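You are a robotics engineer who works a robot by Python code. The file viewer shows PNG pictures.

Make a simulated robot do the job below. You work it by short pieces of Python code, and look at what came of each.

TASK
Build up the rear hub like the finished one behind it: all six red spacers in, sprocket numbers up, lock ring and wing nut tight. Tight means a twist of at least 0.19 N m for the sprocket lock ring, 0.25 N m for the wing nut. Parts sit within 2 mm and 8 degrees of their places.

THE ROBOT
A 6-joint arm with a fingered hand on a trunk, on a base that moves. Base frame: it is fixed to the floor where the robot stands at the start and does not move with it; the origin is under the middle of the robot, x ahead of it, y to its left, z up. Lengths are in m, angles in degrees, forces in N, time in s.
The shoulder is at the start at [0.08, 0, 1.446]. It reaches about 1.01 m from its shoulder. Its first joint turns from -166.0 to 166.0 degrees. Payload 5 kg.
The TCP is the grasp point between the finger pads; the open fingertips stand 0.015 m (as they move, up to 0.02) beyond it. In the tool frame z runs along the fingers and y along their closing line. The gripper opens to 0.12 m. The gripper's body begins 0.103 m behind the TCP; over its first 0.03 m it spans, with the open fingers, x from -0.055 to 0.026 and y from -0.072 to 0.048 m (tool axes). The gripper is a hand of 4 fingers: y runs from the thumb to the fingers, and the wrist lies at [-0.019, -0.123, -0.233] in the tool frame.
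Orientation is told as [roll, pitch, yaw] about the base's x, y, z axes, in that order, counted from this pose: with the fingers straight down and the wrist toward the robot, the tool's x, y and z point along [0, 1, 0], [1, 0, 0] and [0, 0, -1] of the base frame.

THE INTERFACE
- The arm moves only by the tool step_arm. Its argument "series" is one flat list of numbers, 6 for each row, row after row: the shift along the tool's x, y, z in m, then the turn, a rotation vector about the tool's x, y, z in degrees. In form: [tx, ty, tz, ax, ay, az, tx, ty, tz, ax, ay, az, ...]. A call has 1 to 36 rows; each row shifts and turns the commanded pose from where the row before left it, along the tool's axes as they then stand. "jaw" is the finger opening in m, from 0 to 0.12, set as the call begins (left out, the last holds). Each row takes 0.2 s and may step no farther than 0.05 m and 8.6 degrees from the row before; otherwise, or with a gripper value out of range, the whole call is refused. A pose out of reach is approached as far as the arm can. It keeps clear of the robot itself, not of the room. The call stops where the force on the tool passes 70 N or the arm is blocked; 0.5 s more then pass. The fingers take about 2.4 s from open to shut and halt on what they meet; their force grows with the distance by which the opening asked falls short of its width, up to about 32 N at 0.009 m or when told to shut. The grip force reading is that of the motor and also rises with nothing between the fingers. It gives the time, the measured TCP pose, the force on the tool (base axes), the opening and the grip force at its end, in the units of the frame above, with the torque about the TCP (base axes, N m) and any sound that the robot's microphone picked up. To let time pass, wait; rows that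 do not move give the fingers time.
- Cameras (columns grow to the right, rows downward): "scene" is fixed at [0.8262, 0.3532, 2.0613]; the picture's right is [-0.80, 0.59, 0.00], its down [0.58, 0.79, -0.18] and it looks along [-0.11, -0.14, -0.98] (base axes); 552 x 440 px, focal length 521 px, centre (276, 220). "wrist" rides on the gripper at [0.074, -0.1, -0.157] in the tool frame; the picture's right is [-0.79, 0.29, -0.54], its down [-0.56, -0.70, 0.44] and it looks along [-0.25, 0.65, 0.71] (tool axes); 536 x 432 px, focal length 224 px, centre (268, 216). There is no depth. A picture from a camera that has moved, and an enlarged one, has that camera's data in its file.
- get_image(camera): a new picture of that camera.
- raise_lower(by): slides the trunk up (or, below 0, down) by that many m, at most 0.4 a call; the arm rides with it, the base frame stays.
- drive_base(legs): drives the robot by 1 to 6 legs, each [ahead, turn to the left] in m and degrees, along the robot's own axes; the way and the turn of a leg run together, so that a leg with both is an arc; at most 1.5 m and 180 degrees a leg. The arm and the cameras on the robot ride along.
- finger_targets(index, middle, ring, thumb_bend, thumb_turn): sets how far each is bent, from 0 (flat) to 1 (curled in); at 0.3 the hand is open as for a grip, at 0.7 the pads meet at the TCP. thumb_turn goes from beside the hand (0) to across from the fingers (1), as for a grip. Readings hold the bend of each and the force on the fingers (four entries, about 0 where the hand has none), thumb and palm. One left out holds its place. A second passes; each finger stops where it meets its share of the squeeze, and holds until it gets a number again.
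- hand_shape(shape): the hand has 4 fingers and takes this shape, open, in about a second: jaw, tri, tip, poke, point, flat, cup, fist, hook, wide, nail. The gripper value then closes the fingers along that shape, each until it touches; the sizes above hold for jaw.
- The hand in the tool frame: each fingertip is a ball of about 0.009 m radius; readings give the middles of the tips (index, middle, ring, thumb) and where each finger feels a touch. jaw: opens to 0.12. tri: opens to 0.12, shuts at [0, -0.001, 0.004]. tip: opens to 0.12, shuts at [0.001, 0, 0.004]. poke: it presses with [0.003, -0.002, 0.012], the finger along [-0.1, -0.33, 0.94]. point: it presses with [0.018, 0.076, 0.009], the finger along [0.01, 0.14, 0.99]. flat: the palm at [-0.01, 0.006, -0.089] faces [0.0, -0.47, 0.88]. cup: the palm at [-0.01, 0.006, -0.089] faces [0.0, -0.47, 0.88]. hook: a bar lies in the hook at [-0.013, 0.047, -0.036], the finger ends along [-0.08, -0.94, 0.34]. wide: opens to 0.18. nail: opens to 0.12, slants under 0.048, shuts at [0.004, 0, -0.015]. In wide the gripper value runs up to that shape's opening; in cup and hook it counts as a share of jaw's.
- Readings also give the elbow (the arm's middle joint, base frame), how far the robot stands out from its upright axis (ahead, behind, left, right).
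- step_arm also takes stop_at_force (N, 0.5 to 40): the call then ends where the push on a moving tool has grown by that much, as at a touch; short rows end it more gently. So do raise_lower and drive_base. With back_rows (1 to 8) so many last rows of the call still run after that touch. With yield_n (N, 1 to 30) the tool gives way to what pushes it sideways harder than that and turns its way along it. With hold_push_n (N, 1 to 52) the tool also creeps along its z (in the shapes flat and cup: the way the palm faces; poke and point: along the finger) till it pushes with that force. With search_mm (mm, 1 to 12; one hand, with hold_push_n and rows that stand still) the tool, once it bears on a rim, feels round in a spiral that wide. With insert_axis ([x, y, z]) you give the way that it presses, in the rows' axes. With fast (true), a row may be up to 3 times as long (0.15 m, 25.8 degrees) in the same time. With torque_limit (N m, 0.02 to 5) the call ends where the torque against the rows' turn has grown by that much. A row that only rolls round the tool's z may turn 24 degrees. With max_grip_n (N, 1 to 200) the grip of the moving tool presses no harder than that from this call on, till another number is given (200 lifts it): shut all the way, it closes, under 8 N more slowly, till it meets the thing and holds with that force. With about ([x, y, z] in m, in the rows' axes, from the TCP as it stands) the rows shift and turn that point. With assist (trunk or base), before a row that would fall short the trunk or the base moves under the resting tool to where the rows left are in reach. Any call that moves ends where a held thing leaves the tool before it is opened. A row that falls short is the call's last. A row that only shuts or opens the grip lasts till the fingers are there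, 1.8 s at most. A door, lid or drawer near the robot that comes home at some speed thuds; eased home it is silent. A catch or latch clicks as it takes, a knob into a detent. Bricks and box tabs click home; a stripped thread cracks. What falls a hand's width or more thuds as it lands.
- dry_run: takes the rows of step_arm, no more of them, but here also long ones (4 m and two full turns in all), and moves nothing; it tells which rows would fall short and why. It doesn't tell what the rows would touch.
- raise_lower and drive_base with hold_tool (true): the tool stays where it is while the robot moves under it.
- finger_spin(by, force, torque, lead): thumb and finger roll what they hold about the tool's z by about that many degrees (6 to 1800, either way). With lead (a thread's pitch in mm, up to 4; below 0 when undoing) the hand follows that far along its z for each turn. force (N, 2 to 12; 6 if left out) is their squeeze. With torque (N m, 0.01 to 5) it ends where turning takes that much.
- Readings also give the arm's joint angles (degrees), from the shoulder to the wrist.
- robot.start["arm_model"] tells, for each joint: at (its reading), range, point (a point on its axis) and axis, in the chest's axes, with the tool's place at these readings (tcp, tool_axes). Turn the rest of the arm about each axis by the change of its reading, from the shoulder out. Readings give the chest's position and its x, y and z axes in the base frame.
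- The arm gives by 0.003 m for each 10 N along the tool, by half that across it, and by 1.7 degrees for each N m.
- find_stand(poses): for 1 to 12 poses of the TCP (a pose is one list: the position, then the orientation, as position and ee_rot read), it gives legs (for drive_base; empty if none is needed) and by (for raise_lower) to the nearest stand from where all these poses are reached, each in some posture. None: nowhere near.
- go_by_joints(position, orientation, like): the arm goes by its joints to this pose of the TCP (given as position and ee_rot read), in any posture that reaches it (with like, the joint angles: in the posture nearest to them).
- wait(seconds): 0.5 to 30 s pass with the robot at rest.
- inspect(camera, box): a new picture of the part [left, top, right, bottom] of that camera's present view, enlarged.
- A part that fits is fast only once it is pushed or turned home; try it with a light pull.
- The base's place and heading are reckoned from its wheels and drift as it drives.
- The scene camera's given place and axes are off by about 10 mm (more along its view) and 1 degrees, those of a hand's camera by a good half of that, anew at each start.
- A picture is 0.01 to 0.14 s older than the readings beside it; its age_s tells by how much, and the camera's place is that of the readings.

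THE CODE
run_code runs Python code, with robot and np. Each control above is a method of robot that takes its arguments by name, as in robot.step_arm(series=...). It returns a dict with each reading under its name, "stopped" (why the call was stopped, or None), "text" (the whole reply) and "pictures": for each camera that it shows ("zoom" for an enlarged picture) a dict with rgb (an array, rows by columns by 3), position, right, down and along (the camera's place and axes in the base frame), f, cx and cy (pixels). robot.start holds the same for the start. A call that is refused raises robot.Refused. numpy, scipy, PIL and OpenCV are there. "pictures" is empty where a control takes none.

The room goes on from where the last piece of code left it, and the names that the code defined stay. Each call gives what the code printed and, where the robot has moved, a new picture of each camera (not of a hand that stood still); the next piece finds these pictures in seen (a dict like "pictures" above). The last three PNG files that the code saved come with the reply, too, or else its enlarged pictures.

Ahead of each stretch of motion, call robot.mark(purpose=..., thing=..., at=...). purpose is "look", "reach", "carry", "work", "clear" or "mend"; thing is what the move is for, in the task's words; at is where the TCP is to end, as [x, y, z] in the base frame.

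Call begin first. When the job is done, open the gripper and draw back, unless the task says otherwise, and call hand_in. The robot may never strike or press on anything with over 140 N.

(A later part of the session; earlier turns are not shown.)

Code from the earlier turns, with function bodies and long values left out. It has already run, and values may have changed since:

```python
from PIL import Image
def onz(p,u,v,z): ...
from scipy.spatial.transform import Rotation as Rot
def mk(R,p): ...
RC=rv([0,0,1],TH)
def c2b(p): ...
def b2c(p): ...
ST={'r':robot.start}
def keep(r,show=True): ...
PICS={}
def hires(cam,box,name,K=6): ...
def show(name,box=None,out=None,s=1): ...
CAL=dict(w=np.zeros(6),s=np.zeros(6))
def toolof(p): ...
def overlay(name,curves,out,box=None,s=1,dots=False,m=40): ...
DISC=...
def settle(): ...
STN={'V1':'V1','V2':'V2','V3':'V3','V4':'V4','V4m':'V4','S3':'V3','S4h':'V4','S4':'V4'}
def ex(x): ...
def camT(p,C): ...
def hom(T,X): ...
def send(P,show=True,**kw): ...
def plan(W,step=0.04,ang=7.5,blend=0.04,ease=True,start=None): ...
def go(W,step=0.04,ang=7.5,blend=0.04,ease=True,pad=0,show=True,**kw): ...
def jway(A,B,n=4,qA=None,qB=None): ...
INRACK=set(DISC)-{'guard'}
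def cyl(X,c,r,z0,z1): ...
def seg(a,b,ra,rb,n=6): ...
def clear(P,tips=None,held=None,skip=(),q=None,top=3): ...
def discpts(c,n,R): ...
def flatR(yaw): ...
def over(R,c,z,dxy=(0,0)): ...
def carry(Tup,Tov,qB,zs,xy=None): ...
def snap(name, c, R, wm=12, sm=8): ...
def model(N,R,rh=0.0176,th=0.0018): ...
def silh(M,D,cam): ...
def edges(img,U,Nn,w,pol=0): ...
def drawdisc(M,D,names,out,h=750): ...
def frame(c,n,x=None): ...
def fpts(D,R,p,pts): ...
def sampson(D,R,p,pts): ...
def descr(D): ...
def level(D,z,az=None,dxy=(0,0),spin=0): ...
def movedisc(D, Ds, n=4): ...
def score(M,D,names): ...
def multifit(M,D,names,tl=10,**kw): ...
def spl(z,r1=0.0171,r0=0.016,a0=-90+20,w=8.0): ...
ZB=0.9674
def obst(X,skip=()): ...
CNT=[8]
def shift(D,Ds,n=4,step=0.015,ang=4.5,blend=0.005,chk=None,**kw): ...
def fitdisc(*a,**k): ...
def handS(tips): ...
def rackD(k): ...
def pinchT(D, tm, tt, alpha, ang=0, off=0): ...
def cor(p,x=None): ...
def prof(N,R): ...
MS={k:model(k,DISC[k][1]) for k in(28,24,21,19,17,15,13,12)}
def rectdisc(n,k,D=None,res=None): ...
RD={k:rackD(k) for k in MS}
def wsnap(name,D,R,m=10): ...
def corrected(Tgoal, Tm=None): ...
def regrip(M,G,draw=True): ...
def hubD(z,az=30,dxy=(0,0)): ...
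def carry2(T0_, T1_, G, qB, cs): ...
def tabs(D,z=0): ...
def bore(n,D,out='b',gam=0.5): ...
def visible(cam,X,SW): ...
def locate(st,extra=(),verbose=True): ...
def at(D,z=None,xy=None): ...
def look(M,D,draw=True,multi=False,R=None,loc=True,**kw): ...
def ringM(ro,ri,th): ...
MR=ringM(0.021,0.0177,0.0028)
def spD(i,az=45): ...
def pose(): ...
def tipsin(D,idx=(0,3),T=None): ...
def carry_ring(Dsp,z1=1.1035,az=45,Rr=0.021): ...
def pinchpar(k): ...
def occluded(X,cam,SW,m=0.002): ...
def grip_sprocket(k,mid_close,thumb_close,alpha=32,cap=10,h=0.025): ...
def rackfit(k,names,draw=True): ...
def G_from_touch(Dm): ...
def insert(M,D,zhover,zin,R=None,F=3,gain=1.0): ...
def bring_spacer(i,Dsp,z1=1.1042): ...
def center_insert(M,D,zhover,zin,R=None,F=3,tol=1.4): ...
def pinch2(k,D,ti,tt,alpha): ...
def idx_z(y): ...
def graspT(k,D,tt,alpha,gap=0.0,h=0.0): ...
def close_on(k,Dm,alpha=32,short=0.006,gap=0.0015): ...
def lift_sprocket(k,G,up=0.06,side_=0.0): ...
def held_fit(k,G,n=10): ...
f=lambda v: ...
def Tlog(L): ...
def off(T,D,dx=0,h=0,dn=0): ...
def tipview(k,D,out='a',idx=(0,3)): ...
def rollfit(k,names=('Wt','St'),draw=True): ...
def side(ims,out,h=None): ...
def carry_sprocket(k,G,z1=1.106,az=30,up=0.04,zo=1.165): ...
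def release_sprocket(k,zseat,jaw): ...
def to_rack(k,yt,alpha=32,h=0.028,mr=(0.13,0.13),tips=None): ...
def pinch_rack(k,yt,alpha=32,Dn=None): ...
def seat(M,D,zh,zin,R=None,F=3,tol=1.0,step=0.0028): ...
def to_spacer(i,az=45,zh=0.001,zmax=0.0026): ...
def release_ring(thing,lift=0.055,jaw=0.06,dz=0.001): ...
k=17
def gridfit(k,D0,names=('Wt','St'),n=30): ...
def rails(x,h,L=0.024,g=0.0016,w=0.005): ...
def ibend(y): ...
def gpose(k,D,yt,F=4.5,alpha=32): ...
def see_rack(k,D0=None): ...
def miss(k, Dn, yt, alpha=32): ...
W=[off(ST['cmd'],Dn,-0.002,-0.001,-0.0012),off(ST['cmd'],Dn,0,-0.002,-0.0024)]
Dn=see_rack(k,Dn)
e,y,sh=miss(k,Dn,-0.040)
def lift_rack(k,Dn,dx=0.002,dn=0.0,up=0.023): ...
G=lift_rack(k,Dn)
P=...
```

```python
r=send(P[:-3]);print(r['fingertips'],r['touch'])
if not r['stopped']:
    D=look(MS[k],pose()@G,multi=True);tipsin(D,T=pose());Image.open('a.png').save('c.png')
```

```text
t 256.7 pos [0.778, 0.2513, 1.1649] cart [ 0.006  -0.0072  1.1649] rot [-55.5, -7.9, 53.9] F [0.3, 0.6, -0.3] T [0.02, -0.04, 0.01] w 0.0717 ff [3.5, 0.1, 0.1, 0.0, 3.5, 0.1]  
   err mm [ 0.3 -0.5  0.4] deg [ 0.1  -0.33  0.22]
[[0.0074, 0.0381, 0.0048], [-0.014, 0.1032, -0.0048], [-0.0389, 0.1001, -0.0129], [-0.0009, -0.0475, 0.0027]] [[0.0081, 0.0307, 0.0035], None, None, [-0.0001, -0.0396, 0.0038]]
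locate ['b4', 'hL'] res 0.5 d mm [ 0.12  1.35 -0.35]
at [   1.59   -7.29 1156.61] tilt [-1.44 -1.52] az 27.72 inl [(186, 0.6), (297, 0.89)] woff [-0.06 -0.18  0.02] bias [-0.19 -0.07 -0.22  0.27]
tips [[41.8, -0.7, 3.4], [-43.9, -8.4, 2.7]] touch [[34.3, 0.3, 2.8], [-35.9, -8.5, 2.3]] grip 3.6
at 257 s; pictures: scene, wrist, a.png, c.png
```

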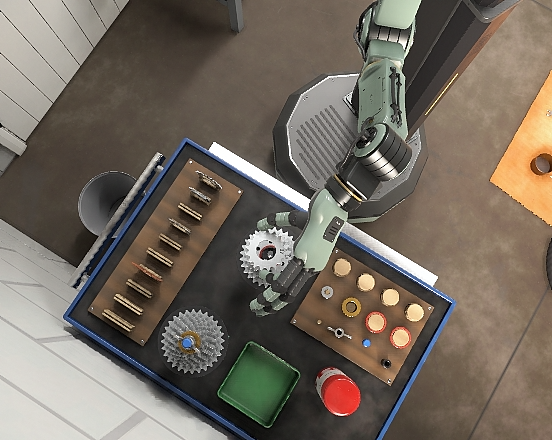

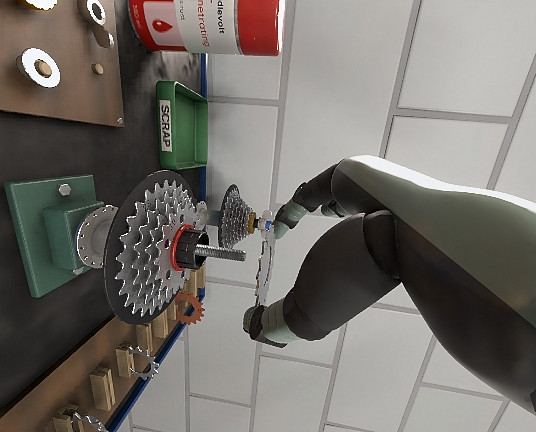

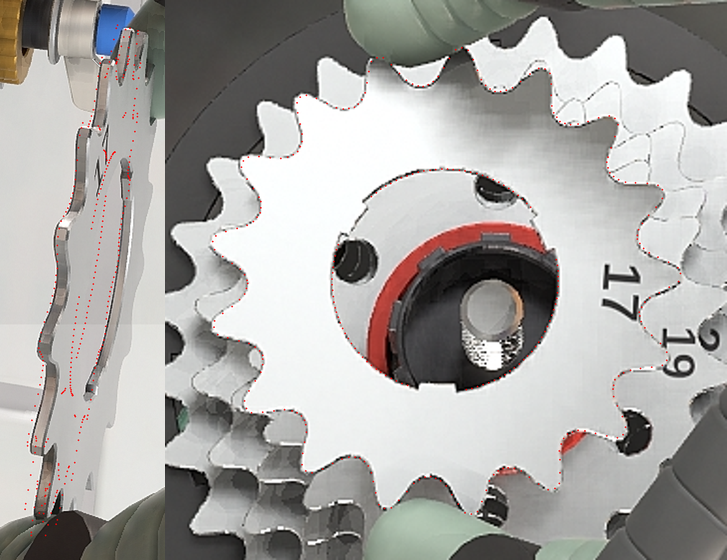

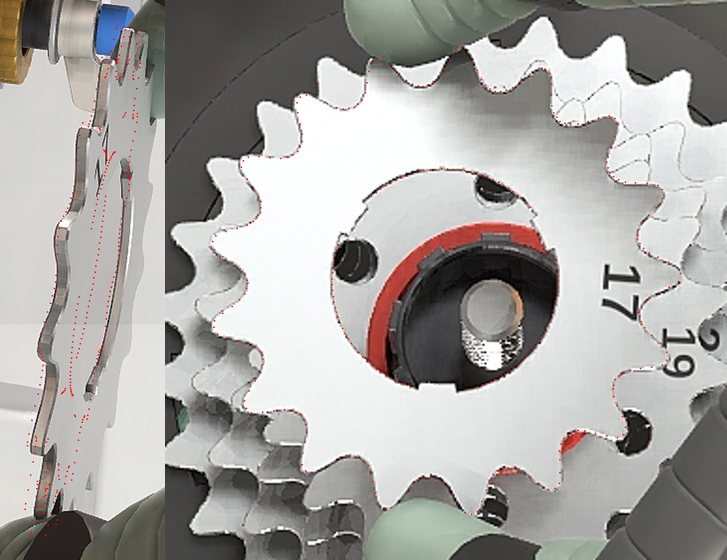

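```python
def refit(M,D,names=None,tilts=np.arange(-10,10.1,2.5),dzs=(-0.0015,0,0.0015,0.003),draw=True):
    names=names or ['W%d'%CNT[0],'S%d'%CNT[0]];best=[]
    for t in tilts:
        for dz in dzs:
            E=fitdisc(M,D@ex([0,0,dz,np.radians(t),0,0]),names,ws=(7,4,3),verbose=False,wsig=0.0003);best.append((score(M,E,names),E))
    best.sort(key=lambda b:-b[0]);print('scores',[round(float(b[0]),2) for b in best[:5]])
    D=fitdisc(M,best[0][1],names,ws=(4,3),wsig=0.0003)
    if draw: drawdisc(M,D,names,'a',h=620)
    return D
D=refit(MS[k],D);tipsin(D,T=pose())
```

```text
scores [1.6, 1.6, 1.6, 1.6, 1.51]
at [   1.72   -7.18 1158.65] tilt [-4.41  1.22] az 28.06 inl [(232, 0.87), (296, 0.88)] woff [-0.01 -0.56  0.05] bias [-0.24 -0.06  0.12 -0.02]
tips [[41.6, -1.1, 0.3], [-44.2, -8.3, 1.2]] touch [[34.1, 0.1, -0.0], [-36.2, -8.3, 0.5]] grip 3.6
at 257 s; pictures: a.png
```

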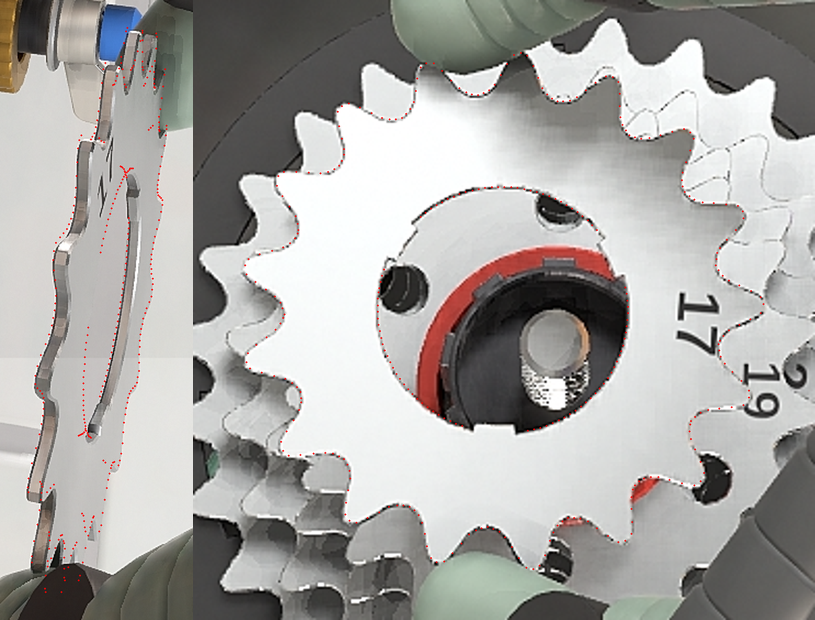

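```python
D=shift(D,[hubD(1.143),hubD(1.1035)]);D=look(MS[k],D);Image.open('a.png').save('c.png')
if D[2,2]>np.cos(np.radians(2.5)) and abs(np.degrees(np.arctan2(*(RC.T@D[:3,0])[1::-1]))-30)<1.2: D=seat(MS[k],D,1.1015,1.094)
```

```text
t 258.3 pos [0.7755, 0.2578, 1.108] cart [ 0.0062 -0.0002  1.108 ] rot [-52.0, -4.7, 55.3] F [0.2, -0.4, -0.4] T [0.01, 0.02, 0.0] w 0.0717 ff [3.5, 0.2, 0.1, 0.0, 3.6, 0.0]  
   err mm [ 1.8 -0.8 -1. ] deg [ 0.26 -0.21 -0.05]
locate ['b4', 'hL'] res 0.5 d mm [ 0.15 -0.29  0.13]
at [   1.4    -0.06 1103.11] tilt [-0.25  0.19] az 29.76 inl [(222, 0.89), (292, 0.93)] woff [ 0.   -0.17  0.02] bias [-0.13 -0.01 -0.12 -0.05]
t 258.9 pos [0.7728, 0.2569, 1.1072] cart [0.0034 0.     1.1072] rot [-52.0, -4.7, 55.3] F [0.0, 0.2, 0.0] T [0.02, 0.02, 0.0] w 0.0717 ff [3.6, 0.1, 0.0, 0.0, 3.6, 0.0]  
   err mm [ 0.4 -0.6 -1. ] deg [ 0.26 -0.21 -0.05]
locate ['b4', 'hL'] res 0.2 d mm [ 0.33 -0.01  0.38]
at [  -0.67    0.03 1101.88] tilt [-0.27  0.1 ] az 29.89 inl [(222, 0.85), (292, 0.92)] woff [-0.02 -0.48  0.04] bias [-0.12  0.02 -0.07 -0.04]
t 260.3 pos [0.7736, 0.2569, 1.1007] cart [ 0.0041 -0.0003  1.1007] rot [-52.0, -4.7, 55.3] F [0.3, 0.9, -0.6] T [0.01, 0.0, -0.01] w 0.0717 ff [3.9, 0.0, 0.0, 0.1, 3.2, 0.1]  
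   err mm [ 0.5 -0.9  0.3] deg [ 0.26 -0.21 -0.05]
locate ['b4', 'hL'] res 0.7 d mm [-1.04 -0.07 -0.91]
at [  -0.43    0.04 1094.1 ] tilt [-0.12 -0.03] az 29.65 inl [(177, 0.92), (265, 0.97)] woff [ 0.   -0.09 -0.  ] bias [-0.25  0.02 -0.17 -0.06]
tips [[43.3, -0.6, 1.2], [-43.4, -7.8, 1.8]] touch [[36.2, -0.3, 0.6], [-35.1, -7.1, 1.7]] grip 3.6
at 260 s; pictures: scene, wrist, c.png, a.png
```

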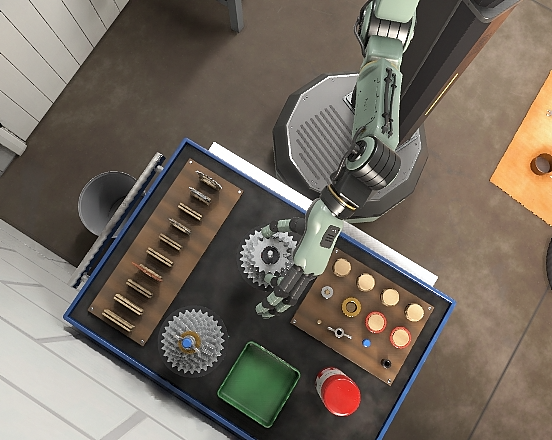

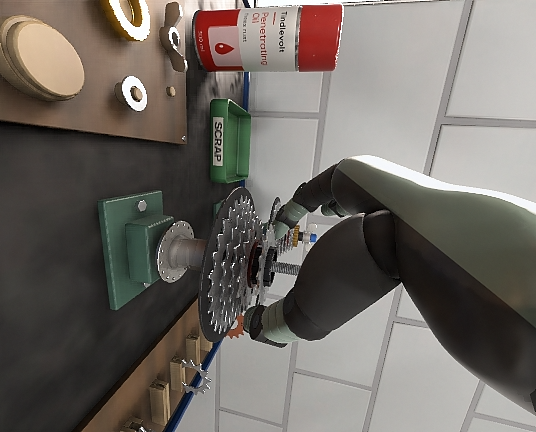

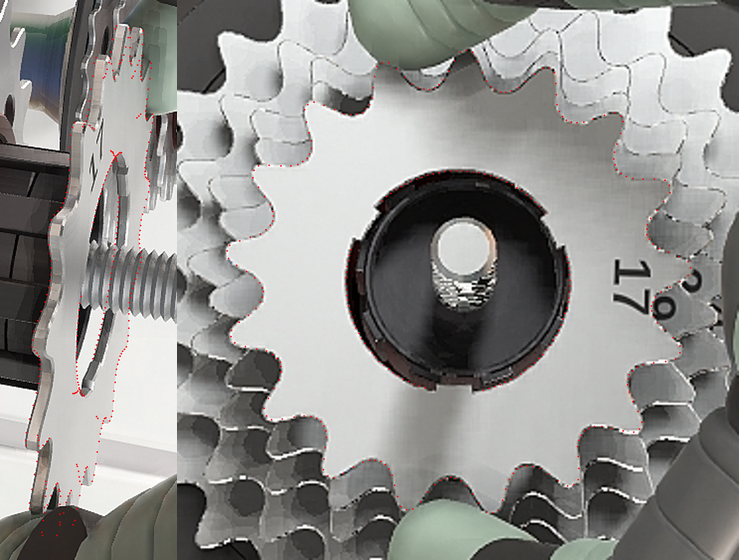

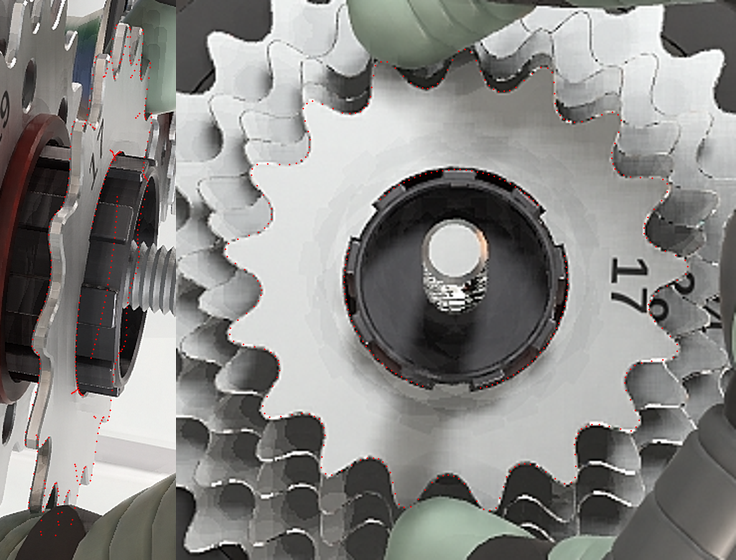

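```python
D=release_sprocket(17,1.086,0.095)
if abs(b2c(D[:3,3])[2]-1.086)<0.0007 and D[2,2]>0.9995: Dsp=to_spacer(4)
```

```text
t 261.8 pos [0.7735, 0.2569, 1.101] cart [ 0.004  -0.0002  1.101 ] rot [-52.0, -4.7, 55.3] F [0.7, -0.3, 0.2] T [-0.01, 0.05, 0.0] w 0.1011 ff [0.0, 0.0, 0.1, 0.0, 0.0, 0.1]  
jaw [[0.007, 0.0557, 0.0054], [-0.0141, 0.0693, 0.0032], [-0.0358, 0.0706, -0.0004], [0.0005, -0.0587, 0.0022]]
locate ['b4', 'hL'] res 0.8 d mm [-1.08 -0.05 -0.95]
at [  -0.01   -0.14 1085.86] tilt [ 0.09 -0.04] az 29.83 inl [(232, 0.86), (286, 1.0)] woff [-0.05 -0.12  0.01] bias [-0.26  0.05 -0.26 -0.07]
clear: [(('hand', 'st5'), 14.4, 0), (('hand', 'st4'), 15.1, 0), (('hand', 'st3'), 17.2, 0)]
rows 18 margin 26 err 0.0 maxdq 3.6 end q [-68.  11.  91. -45. -60.   0.]
clear: [(('hand', 'table'), 23.3, 12), (('hand', 'st5'), 29.1, 0), (('hand', 'st4'), 30.4, 0)]
t 263.4 pos [0.7286, 0.2906, 1.1214] cart [-0.0242  0.0483  1.1214] rot [-52.2, -4.9, 55.3] F [0.2, -0.2, -0.2] T [-0.01, 0.01, -0.01] w 0.094 ff [0.0, 0.1, 0.0, 0.0, 0.0, 0.0]  
   err mm [-0.4  0.  -1. ] deg [ 0.19 -0.48 -0.06]
t 266.4 pos [0.6648, 0.4822, 1.0042] cart [-0.0085  0.2496  1.0042] rot [-44.8, -6.4, 63.6] F [-0.1, -0.4, -0.5] T [0.0, -0.02, 0.01] w 0.0535 ff [0.1, 0.1, 0.1, 0.0, 0.0, 0.1]  
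   err mm [ 0.3  0.4 -2.3] deg [-0.08 -0.12  0.09]
jaw [[0.0079, 0.0352, 0.0052], [-0.0135, 0.0351, 0.004], [-0.0349, 0.0366, 0.0003], [0.0003, -0.0366, 0.0034]]
t 267.7 pos [0.6655, 0.4821, 0.989] cart [-0.0079  0.2492  0.989 ] rot [-44.8, -6.4, 63.6] F [-1.2, 0.6, 0.3] T [0.01, 0.0, 0.01] w 0.0535 ff [0.0, 0.0, 0.0, 0.1, 0.1, 0.0]  
   err mm [ 1.1 -0.9  1.2] deg [-0.08 -0.12  0.09]
tips [[35.2, -1.0, 4.3], [-37.0, 0.3, 2.9]] touch [] grip 0.0
t 268.2 pos [0.6645, 0.4834, 0.9864] cart [-0.0083  0.2508  0.9864] rot [-44.8, -6.4, 63.6] F [-0.6, -0.2, -0.5] T [-0.06, 0.0, 0.02] w 0.0535 ff [0.0, 0.0, 0.1, 0.1, 1.4, 0.1]  
   err mm [0.7 0.7 0.7] deg [-0.08 -0.12  0.09]
tips [[35.9, -0.2, 2.2], [-36.3, 1.1, 0.8]] touch [[-41.0, -4.4, -10.6]] grip 0.1
t 269.7 pos [0.6644, 0.4829, 0.9857] cart [-0.0086  0.2504  0.9857] rot [-44.8, -6.4, 63.6] F [-0.9, 0.3, 0.5] T [0.02, 0.04, 0.03] w 0.0386 ff [2.2, 0.1, 0.0, 0.0, 2.5, 0.0]  
tips [[26.9, 1.0, 0.1], [-30.6, 0.0, 1.6]] touch [[19.9, 1.5, 0.3], [-23.1, 0.2, -0.4]] grip 2.7
at 270 s; pictures: scene, wrist, a.png, b.png
```

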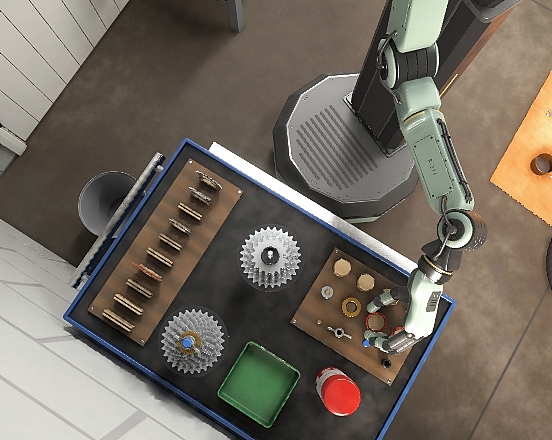

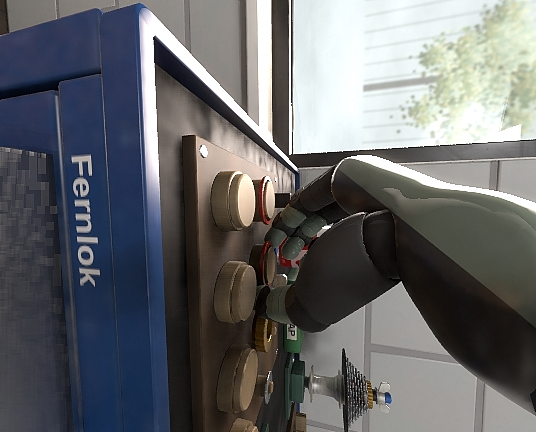

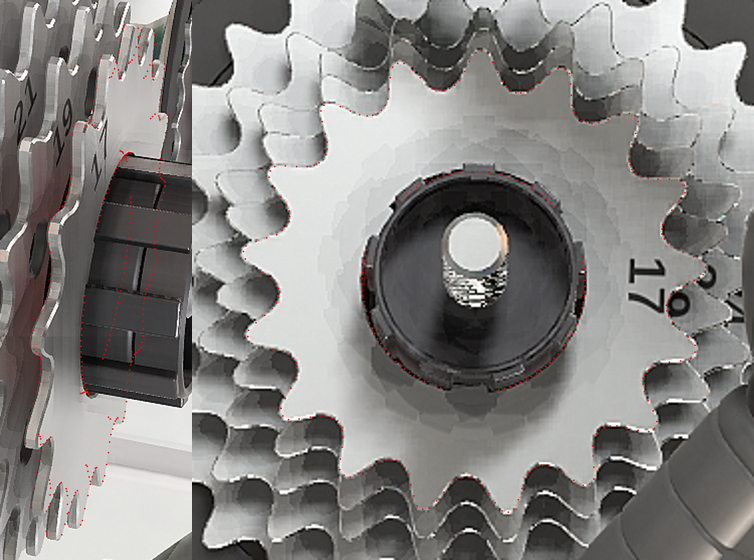

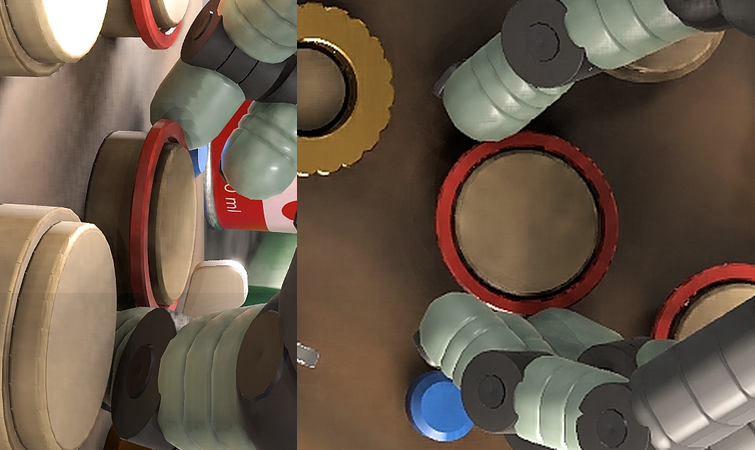

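```python
D=bring_spacer(4,Dsp,z1=1.1036);D=refit(MR,D,tilts=(-4,0,4),dzs=(-0.0015,0,0.0015));tipsin(D,T=pose())
```

```text
rows 18 margin 17 err 0.0 maxdq 5.1 end q [-36.  -2. 124. -12. -63. -42.]
clear: [(('held', 'axle'), 22.4, 12), (('hand', 'axle'), 23.1, 12), (('hand', 'table'), 26.1, 0)]
t 273.8 pos [0.7687, 0.2547, 1.1102] cart [-0.0012 -0.0004  1.1102] rot [-45.1, -6.4, 63.3] F [-0.4, 0.2, 0.4] T [0.01, 0.01, 0.02] w 0.0351 ff [2.8, 0.0, 0.0, 0.0, 2.9, 0.0]  
   err mm [-0.2 -0.2  0.2] deg [-0.23 -0.18 -0.24]
[[0.0084, 0.0268, 0.0049], [-0.0143, 0.0261, 0.0034], [-0.0349, 0.022, -0.0001], [-0.0003, -0.0296, 0.0038]] 3.3
locate ['b1', 'b4', 'hL', 'hR'] res 2.0 d mm [0.25 0.68 0.08]
at [  -1.47   -2.3  1103.13] tilt [0.97 0.08] az 44.75 inl [(183, 0.79), (209, 0.93)] woff [ 0.01 -0.01 -0.  ] bias [-0.05  0.14  0.05 -0.13]
scores [1.57, 1.57, 1.57, 1.57, 1.56]
at [  -1.47   -2.3  1103.13] tilt [0.97 0.09] az 44.75 inl [(182, 0.79), (209, 0.93)] woff [ 0.01 -0.02 -0.  ] bias [-0.05  0.14  0.04 -0.12]
tips [[27.6, 0.8, 1.1], [-29.5, -0.3, 0.9]] touch [[21.0, 1.2, 1.0], [-22.0, 0.9, 0.9]] grip 3.3
at 274 s; pictures: scene, wrist, a.png
```

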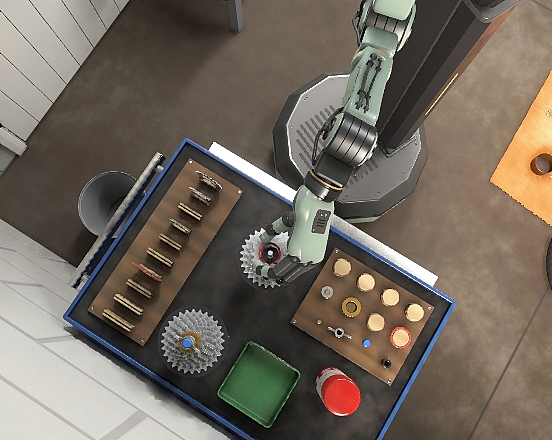

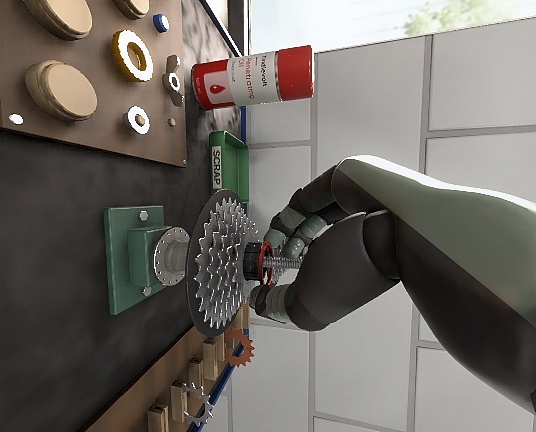

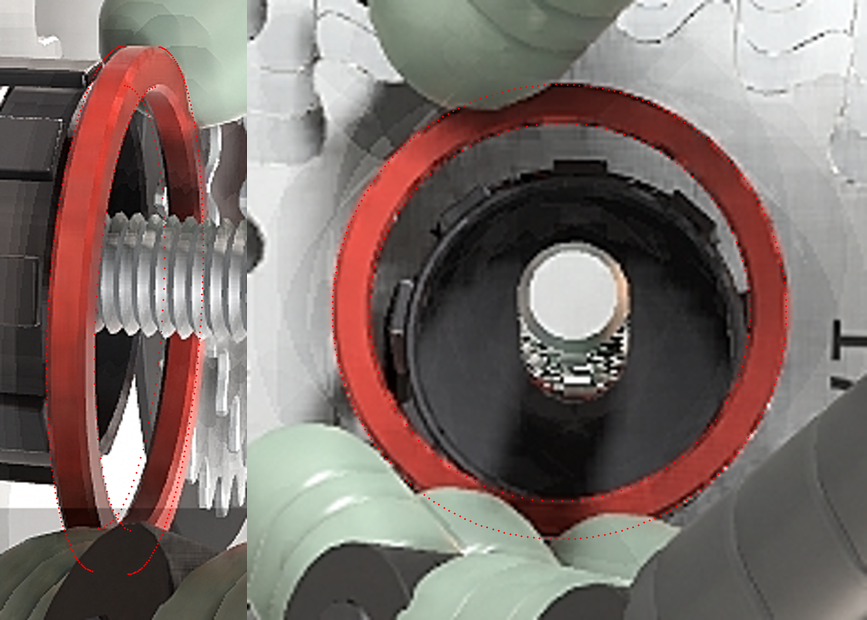

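```python
def look2(M,D,R=None,tilts=(-3,0,3),dzs=(-0.002,-0.0007,0.0007,0.002)):
    CNT[0]+=1;n=str(CNT[0]);snap(n,D[:3,3],(R or M['R'])+0.003)
    locate('W'+n,extra=[np.r_[x,0.004] for x in hom(D,discpts([0,0,0],[0,0,1],M['R']))],verbose=False)
    D=fitdisc(M,D,['W'+n,'S'+n],ws=(14,8,5),wsig=0.0003,verbose=False,prior=[.003,.003,.001,.01,.01,.05])
    return refit(M,D,tilts=tilts,dzs=dzs)
def seat(M,D,zh,zin,R=None,F=3,tol=1.0,step=0.0028):
    for i in range(3):
        c=b2c(D[:3,3])
        if np.hypot(*c[:2])<tol*1e-3: break
        D=shift(D,at(D,max(zh,min(c[2],zh+0.0008)),c[:2]*0.1),step=0.003,ang=1,stop_at_force=F);D=look2(M,D,R=R)
    else: return D
    c=b2c(D[:3,3])
    D=shift(D,[at(D,min(c[2],zh),(0,0)),at(D,zin,(0,0))],step=step,ang=1,blend=0.0003,stop_at_force=F)
    if ST['r']['stopped']: D=at(D,zh-0.001)
    D=look2(M,D,R=R);tipsin(D,T=pose());return D
D=seat(MR,D,1.1023,1.098,R=0.03,F=2.5,tol=1.0,step=0.002)
```

```text
t 274.6 pos [0.77, 0.2565, 1.1095] cart [0.0007 0.0007 1.1095] rot [-45.1, -6.4, 63.3] F [-0.1, -0.4, -1.1] T [-0.02, -0.03, 0.01] w 0.0351 ff [2.9, 0.0, 0.1, 0.0, 2.9, 0.0]  
   err mm [ 0.4 -1.1 -0.5] deg [-0.23 -0.18 -0.24]
scores [1.54, 1.54, 1.54, 1.54, 1.54]
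at [   1.19   -0.15 1103.67] tilt [0.45 0.13] az 44.77 inl [(174, 0.78), (216, 0.88)] woff [-0.04  0.12 -0.01] bias [-0.05  0.09 -0.23 -0.02]
t 275.1 pos [0.7687, 0.2564, 1.1097] cart [-0.0006  0.0012  1.1097] rot [-45.2, -6.5, 63.3] F [-0.7, 0.5, -0.4] T [0.03, 0.0, 0.06] w 0.0351 ff [2.8, 0.0, 0.1, 0.0, 2.9, 0.1]  
   err mm [ 0.3 -0.9  0.3] deg [-0.24 -0.32 -0.25]
scores [1.58, 1.58, 1.58, 1.58, 1.58]
at [   0.08    0.46 1102.26] tilt [ 0.97 -0.1 ] az 44.81 inl [(196, 0.86), (215, 0.84)] woff [ 0.    0.08 -0.01] bias [ 0.07  0.09 -0.12 -0.17]
t 276.3 pos [0.7685, 0.2572, 1.1059] cart [-0.0005  0.002   1.1059] rot [-45.1, -6.4, 63.3] F [-0.1, 0.0, 1.4] T [-0.02, 0.01, 0.01] w 0.0351 ff [2.9, 0.1, 0.1, 0.0, 2.9, 0.0]  
   err mm [0.5 0.4 0.8] deg [-0.23 -0.18 -0.24]
scores [1.53, 1.53, 1.53, 1.53, 1.53]
at [   0.17    0.53 1098.46] tilt [ 1.11 -0.09] az 44.81 inl [(166, 0.95), (189, 0.92)] woff [ 0.03  0.03 -0.01] bias [ 0.03  0.11  0.1  -0.17]
tips [[27.5, 1.1, 1.7], [-29.6, 0.1, 1.6]] touch [[20.7, 2.2, 1.2], [-22.1, 1.3, 1.9]] grip 3.0
at 276 s; pictures: scene, wrist, a.png
```

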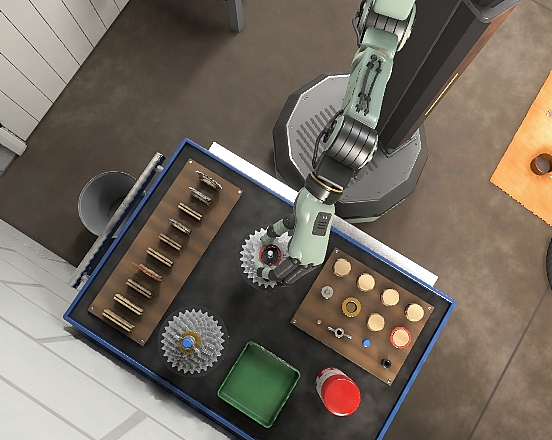

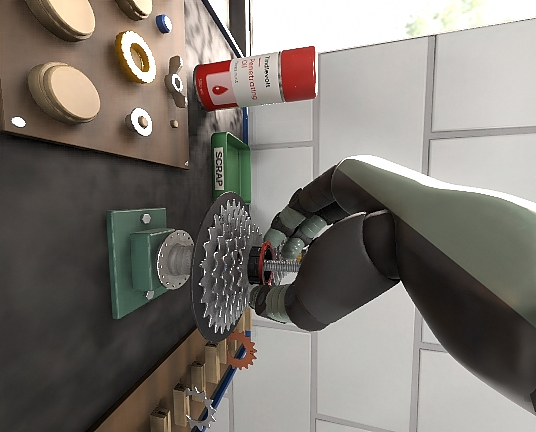

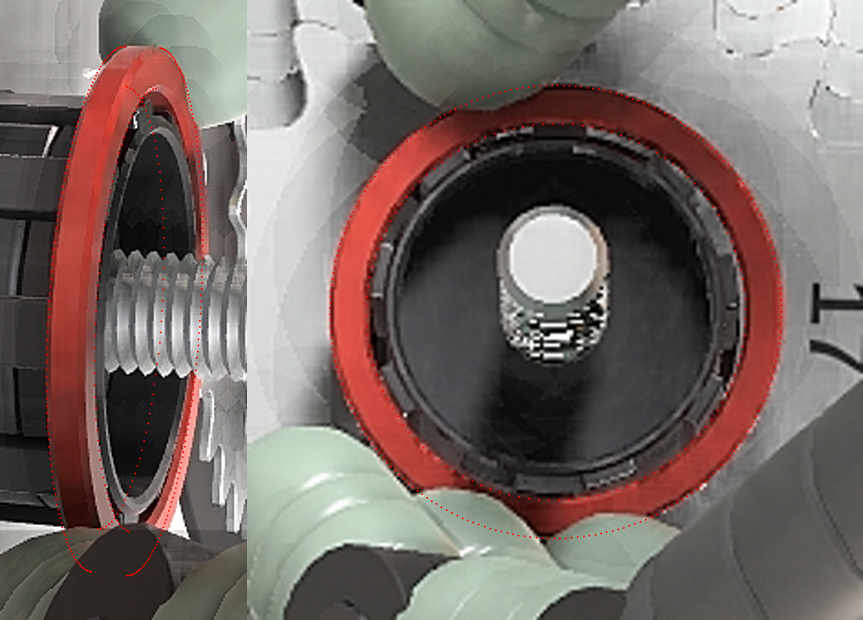

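```python
r=release_ring('red spacer 5',jaw=0.054,dz=0);print(r['fingertips'])
D=look2(MR,hubD(1.0880,45),R=0.03)
hires('scene',[150,125,260,215],'Sc');show('Sc',out='b',s=1.6)
print([n for n in PICS if not n.startswith('lm_')])
```

```text
t 279.2 pos [0.7682, 0.2582, 1.1609] cart [-0.0003  0.003   1.1609] rot [-45.1, -6.2, 63.4] F [-0.5, 0.1, 0.0] T [0.01, 0.02, 0.02] w 0.0538 ff [0.0, 0.1, 0.0, 0.1, 0.0, 0.1]  
   err mm [0.6 1.5 0.8] deg [-0.36 -0.03 -0.14]
[[0.0076, 0.0366, 0.0033], [-0.0142, 0.0368, 0.005], [-0.0348, 0.0363, 0.0003], [-0.0005, -0.0373, 0.0036]]
scores [1.64, 1.64, 1.64, 1.64, 1.64]
at [  -0.14   -0.12 1087.57] tilt [ 0.8  -0.21] az 45.03 inl [(225, 0.99), (285, 0.92)] woff [ 0.02 -0.11  0.  ] bias [-0.36  0.09 -0.28 -0.1 ]
['z1', 'z2', 'z3', 'z4', 'z5', 'z7', 'z8', 'v1_model', 'v1_hub', 'v1_base', 'V1', 'S1', 'V2', 'V3', 'S3', 'V4', 'S4', 'S4h', 'V4m', 'V5', 'W6', 'S6', 'a', 'b', 'c', 'W6f', 'S6t', 'W7', 'S7', 'W8', 'S8', 'W8f', 'W9', 'S9', 'W10', 'S10', 'W11', 'S11', 'W12', 'S12', 'Wt', 'St', 'Wg', 'W13', 'S13', 'W14', 'S14', 'W15', 'S15', 'tmp', 'Wx', 'W16', 'S16', 'Wb', 'W17', 'S17', 'Sg', 'W18', 'S18', 'W19', 'S19', 'W20', 'S20', 'W21', 'S21', 'W22', 'S22', 'W23', 'S23', 'W24', 'S24', 'W25', 'S25', 'W26', 'S26', 'W27', 'S27', 'W28', 'S28', 'Wr', 'Sr', 'W29', 'S29', 'W30', 'S30', 'Wp1', 'W31', 'S31', 'W32', 'S32', 'W33', 'S33', 'Wp2', 'W34', 'S34', 'W35', 'S35', 'Wp3', 'W36', 'S36', 'W37', 'S37', 'W38', 'S38', 'W39', 'S39', 'W40', 'S40', 'W41', 'S41', 'W42', 'S42', 'W43', 'S43', 'W44', 'S44', 'Wi', 'W45', 'S45', 'W46', 'S46', 'W47', 'S47', 'W48', 'S48', 'W49', 'S49', 'W50', 'S50', 'W51', 'S51', 'W52', 'S52', 'W53', 'S53', 'W54', 'S54', 'Sc']
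at 279 s; pictures: scene, wrist, a.png, b.png
```

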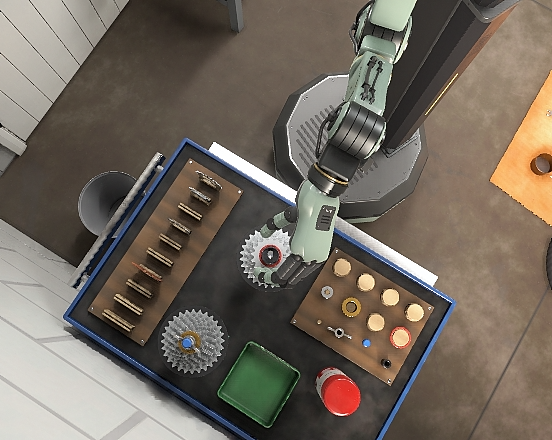

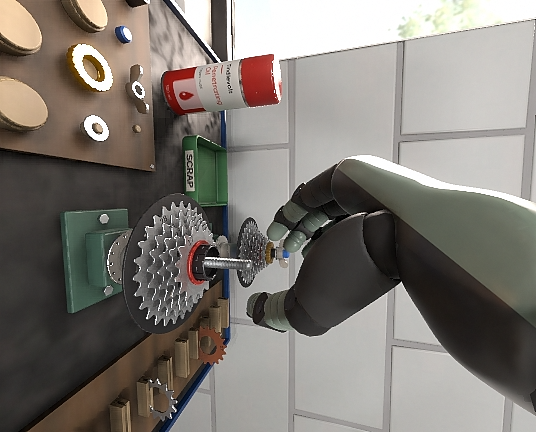

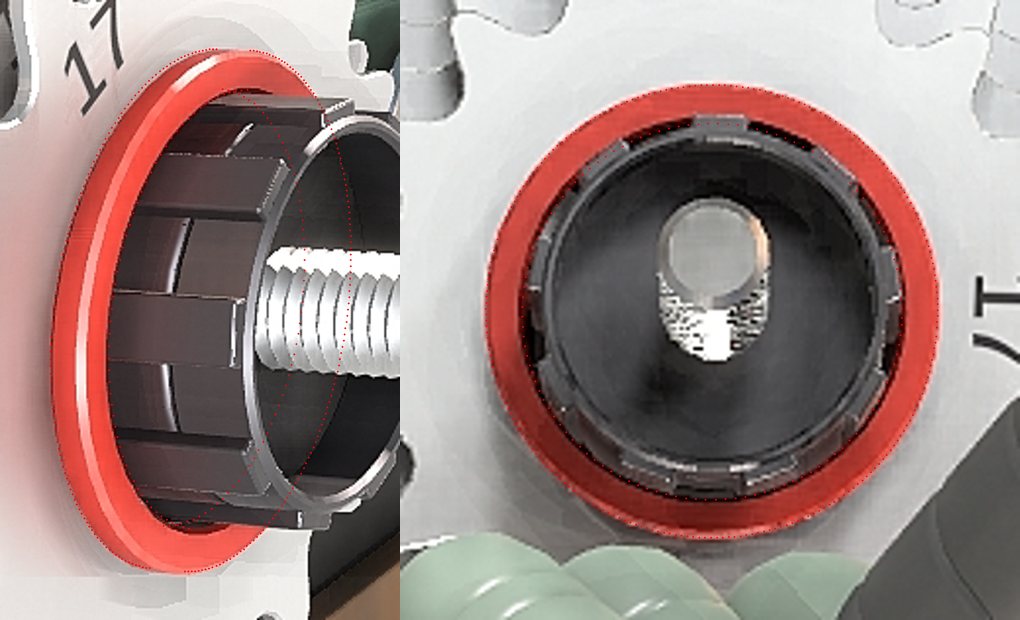

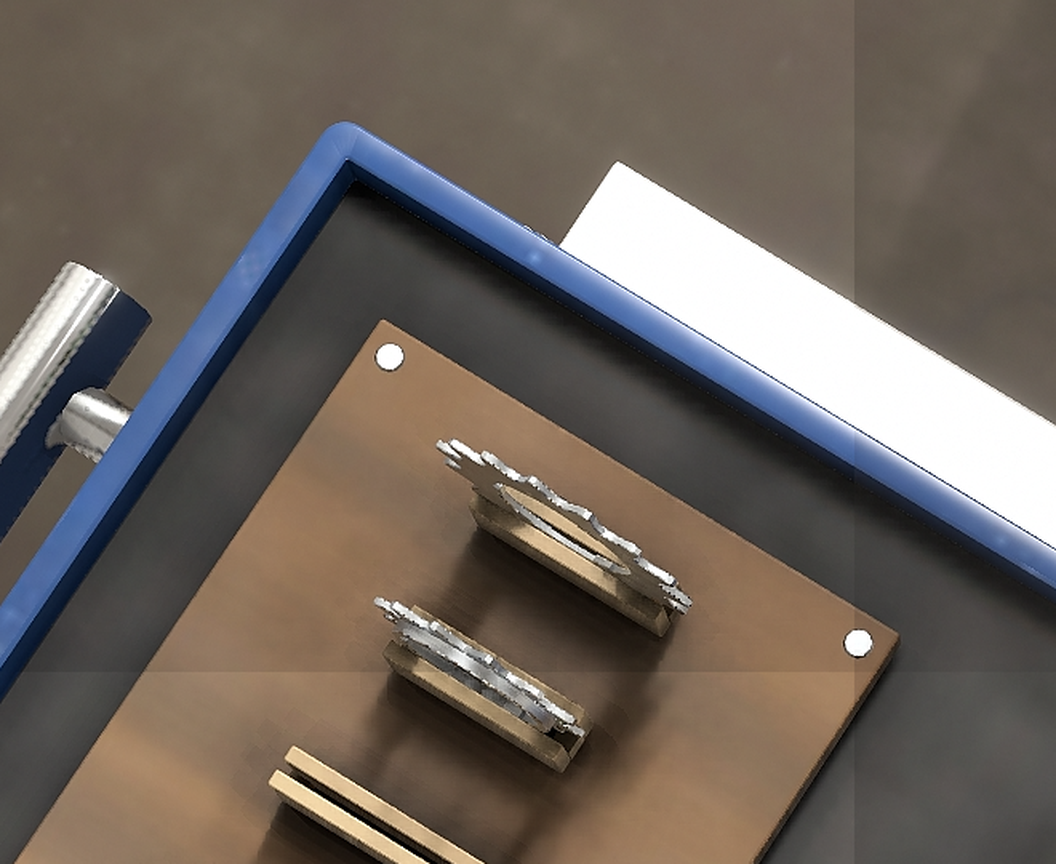

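```python
p=cor('Sc')
for z in(0.955,0.959,0.963): print('bottom',z,f(b2c(onz(p,358/1.6,183/1.6,z))))
for z in(0.97,0.975,0.98,0.985): print('top',z,f(b2c(onz(p,350/1.6,158/1.6,z))),'outer',f(b2c(onz(p,341/1.6,120/1.6,z))))
U=np.array([c2b([x,-0.30,z]) for x,z in((0.0,0.97),(0.2,0.97))])
for kk,yt in((15,-0.037),(13,-0.035),(12,-0.035)):
    Tg,y,sh=gpose(kk,RD[kk],yt);T=off(Tg,RD[kk],-sh+0.0015)
    print(kk,round(y,4),[f(b2c(hom(T,np.array(t)))) for t in([0.008,y+0.02,0.004],[-0.014,0.104,-0.005],[-0.039,0.099,-0.012],[-0.014,0.088,0.0],[-0.038,0.086,-0.006],[0,yt,0.004])])
```

```text
bottom 0.955 -126.8 -296.0 955.0
bottom 0.959 -126.0 -294.7 959.0
bottom 0.963 -125.2 -293.5 963.0
top 0.97 -127.9 -296.1 970.0 outer -134.4 -302.8 970.0
top 0.975 -126.9 -294.5 975.0 outer -133.4 -301.2 975.0
top 0.98 -125.9 -292.8 980.0 outer -132.3 -299.5 980.0
top 0.985 -124.9 -291.2 985.0 outer -131.3 -297.9 985.0
15 0.0341 ['-78.7 -252.7 1001.9', '-106.8 -300.2 1000.9', '-131.1 -293.3 993.1', '-102.6 -284.8 995.7', '-125.8 -281.0 987.7', '-76.5 -161.8 991.7']
13 0.028 ['35.1 -248.6 998.2', '5.7 -301.9 998.1', '-18.5 -294.8 990.2', '10.1 -286.6 992.7', '-13.0 -282.7 984.7', '37.5 -166.0 987.5']
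12 0.0245 ['-42.7 -246.7 993.7', '-72.8 -302.9 986.9', '-96.9 -294.7 979.9', '-68.3 -287.1 983.4', '-91.4 -282.1 975.9', '-40.3 -166.9 993.1']
at 279 s; pictures: none, as the robot has not moved
```

```python
_obst=obst
def box(X,lo,hi):
    d=np.maximum(np.array(lo)-X,X-np.array(hi));return np.linalg.norm(np.maximum(d,0),axis=1)+np.minimum(d.max(axis=1),0)
def obst(X,skip=()):
    D=_obst(X,skip)
    D['rim']=np.minimum(box(X,(-0.135,-0.303,0.9),(0.33,-0.294,0.976)),box(X,(-0.135,-0.303,0.9),(-0.126,0.39,0.976)))
    D['table']=np.minimum(np.minimum(box(X,(-0.13,-0.3,0.9),(0.33,0.39,0.959)),box(X,(-0.105,-0.272,0.9),(0.295,-0.127,0.9675))),box(X,(-0.1,0.1,0.9),(0.085,0.34,0.9675)))
    D['rails']=np.min([box(X,(-0.0765+0.038*i-0.006,-0.1992-L,0.9),(-0.0765+0.038*i+0.006,-0.1992+L,ZB+0.02)) for i,L in enumerate((0.0245,0.0225,0.027,0.023,0.026,0.031))],axis=0)
    return {k:v for k,v in D.items() if k not in skip}
k=15;YT=-0.037;P,ib,Tg=to_rack(k,YT)
```

```text
rows 23 margin 13 err 0.0 maxdq 9.1 end q [-25.  -7. 116. -44. -83. 102.]
clear: [(('hand', 'rack15'), 6.7, 22), (('hand', 'rails'), 28.7, 22), (('hand', 'axle'), 28.8, 0), (('hand', 'rack12'), 33.9, 22)]
clear: [(('hand', 'rack15'), -4.4, 1), (('hand', 'rails'), 4.1, 1), (('hand', 'rim'), 8.1, 0), (('hand', 'table'), 15.2, 0), (('hand', 'rack12'), 27.8, 1)]
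index 0.0341341365773313 0.39
at 279 s; pictures: none, as the robot has not moved
```

```python
def pinch_rack(k,yt,alpha=32,bias=-0.0002):
    Dn=see_rack(k);Tm=toolof('Wg')
    if np.linalg.norm(Dn[:3,3]-RD[k][:3,3])>0.003: print('odd fit');return None
    Tg,y,sh=gpose(k,Dn,yt,alpha=alpha)
    B=off(Tg,Dn,-sh-0.0055,0.002,bias);C=off(Tg,Dn,-sh+0.001,0,bias)
    r=send(plan([corrected(B,Tm),corrected(C,Tm)],step=0.012,ang=4,blend=0.003),stop_at_force=3);tipsin(Dn)
    if r['stopped']: tipview(k,Dn);return None
    Dn=see_rack(k);e,y,sh=miss(k,Dn,yt,alpha)
    if abs(e[2]-bias)>0.0009:
        r=send([off(ST['cmd'],Dn,0,-e[1]*0.5,bias-e[2])],stop_at_force=3);Dn=see_rack(k);e,y,sh=miss(k,Dn,yt,alpha)
    if abs(e[2]-bias)>0.0012: tipview(k,Dn);return None
    r=keep(robot.finger_targets(index=round(ibend(y),3)));tipsin(Dn,T=toolof('Wg'));print(r['fingertips'],r.get('mean force'))
    tipview(k,Dn);return Dn
robot.mark(purpose='reach',thing='sprocket 15',at=[float(x) for x in Tg[:3,3]])
r=keep(robot.finger_targets(index=ib,middle=0.13,ring=0.13));print(r['fingertips'])
r=send(P);print(r['fingertips'])
if not r['stopped']: Dn=pinch_rack(k,YT)
```

```text
t 280.4 pos [0.7681, 0.2583, 1.1606] cart [-0.0004  0.0031  1.1606] rot [-45.1, -6.2, 63.4] F [-0.1, 0.8, 0.0] T [0.02, -0.04, -0.02] w 0.0777 ff [0.0, 0.0, 0.0, 0.0, 0.1, 0.1]  
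[[0.0078, 0.056, 0.0047], [-0.0144, 0.091, -0.0012], [-0.0378, 0.0881, -0.0087], [-0.0005, -0.0373, 0.0036]]
t 285.5 pos [0.769, 0.0466, 1.0244] cart [-0.0819 -0.1922  1.0244] rot [32.7, -3.6, -72.8] F [0.1, 0.4, -0.5] T [0.01, -0.05, -0.01] w 0.0776 ff [0.0, 0.1, 0.0, 0.0, 0.1, 0.0]  
   err mm [ 0.3 -0.6 -1.1] deg [ 0.11 -0.18 -0.05]
[[0.0078, 0.056, 0.0047], [-0.0146, 0.1045, -0.0043], [-0.0389, 0.0984, -0.012], [-0.0005, -0.0373, 0.0036]]
seen offset (disc axes) mm -1.3 0.5 -0.4 [0.6 0.2 0.7]
t 287.1 pos [0.7727, 0.0419, 0.9968] cart [-0.0803 -0.198   0.9968] rot [32.6, -3.6, -72.6] F [-0.1, 1.8, 0.1] T [-0.04, 0.0, -0.03] w 0.0782 ff [0.0, 0.0, 0.0, 0.0, 0.6, 0.0]  
   err mm [ 2.  -0.  -2.8] deg [ 0.12 -0.08  0.15]
tips [[56.6, 0.2, 0.5], [-36.6, -9.2, -0.8]] touch [[-27.5, -7.4, -0.7]] grip 0.3
seen offset (disc axes) mm 0.9 0.5 0.6 [ 0.7  0.3 -1. ]
hand - plan -6.5 -1.0 -1.3
t 287.7 pos [0.7716, 0.0407, 0.9991] cart [-0.0818 -0.1987  0.9991] rot [32.6, -3.7, -72.8] F [-0.6, 0.9, -0.3] T [0.01, 0.0, 0.03] w 0.0786 ff [0.0, 0.0, 0.0, 0.1, 0.4, 0.1]  
   err mm [ 1.6 -0.7 -1. ] deg [ 0.02 -0.07 -0.05]
seen offset (disc axes) mm 1.6 -0.1 0.5 [1.7 0.6 0.9]
hand - plan -6.8 0.4 -1.1
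t 289.0 pos [0.7722, 0.0402, 0.999] cart [-0.0814 -0.1994  0.999 ] rot [32.8, -3.7, -72.7] F [1.5, -2.9, 2.2] T [0.0, -0.02, -0.02] w 0.0627 ff [8.5, 0.0, 0.0, 0.1, 5.8, 0.0]  
tips [[31.3, 0.0, -1.1], [-48.0, -8.7, 0.3]] touch [[23.4, -0.7, -0.2], [-39.1, -7.1, -0.3]] grip 7.2
[[0.0076, 0.0334, 0.0049], [-0.0146, 0.1045, -0.0043], [-0.0389, 0.0984, -0.012], [-0.0021, -0.0457, 0.0032]] [0.36, -0.76, 0.72]
at 289 s; pictures: scene, wrist, b.png, a.png
```

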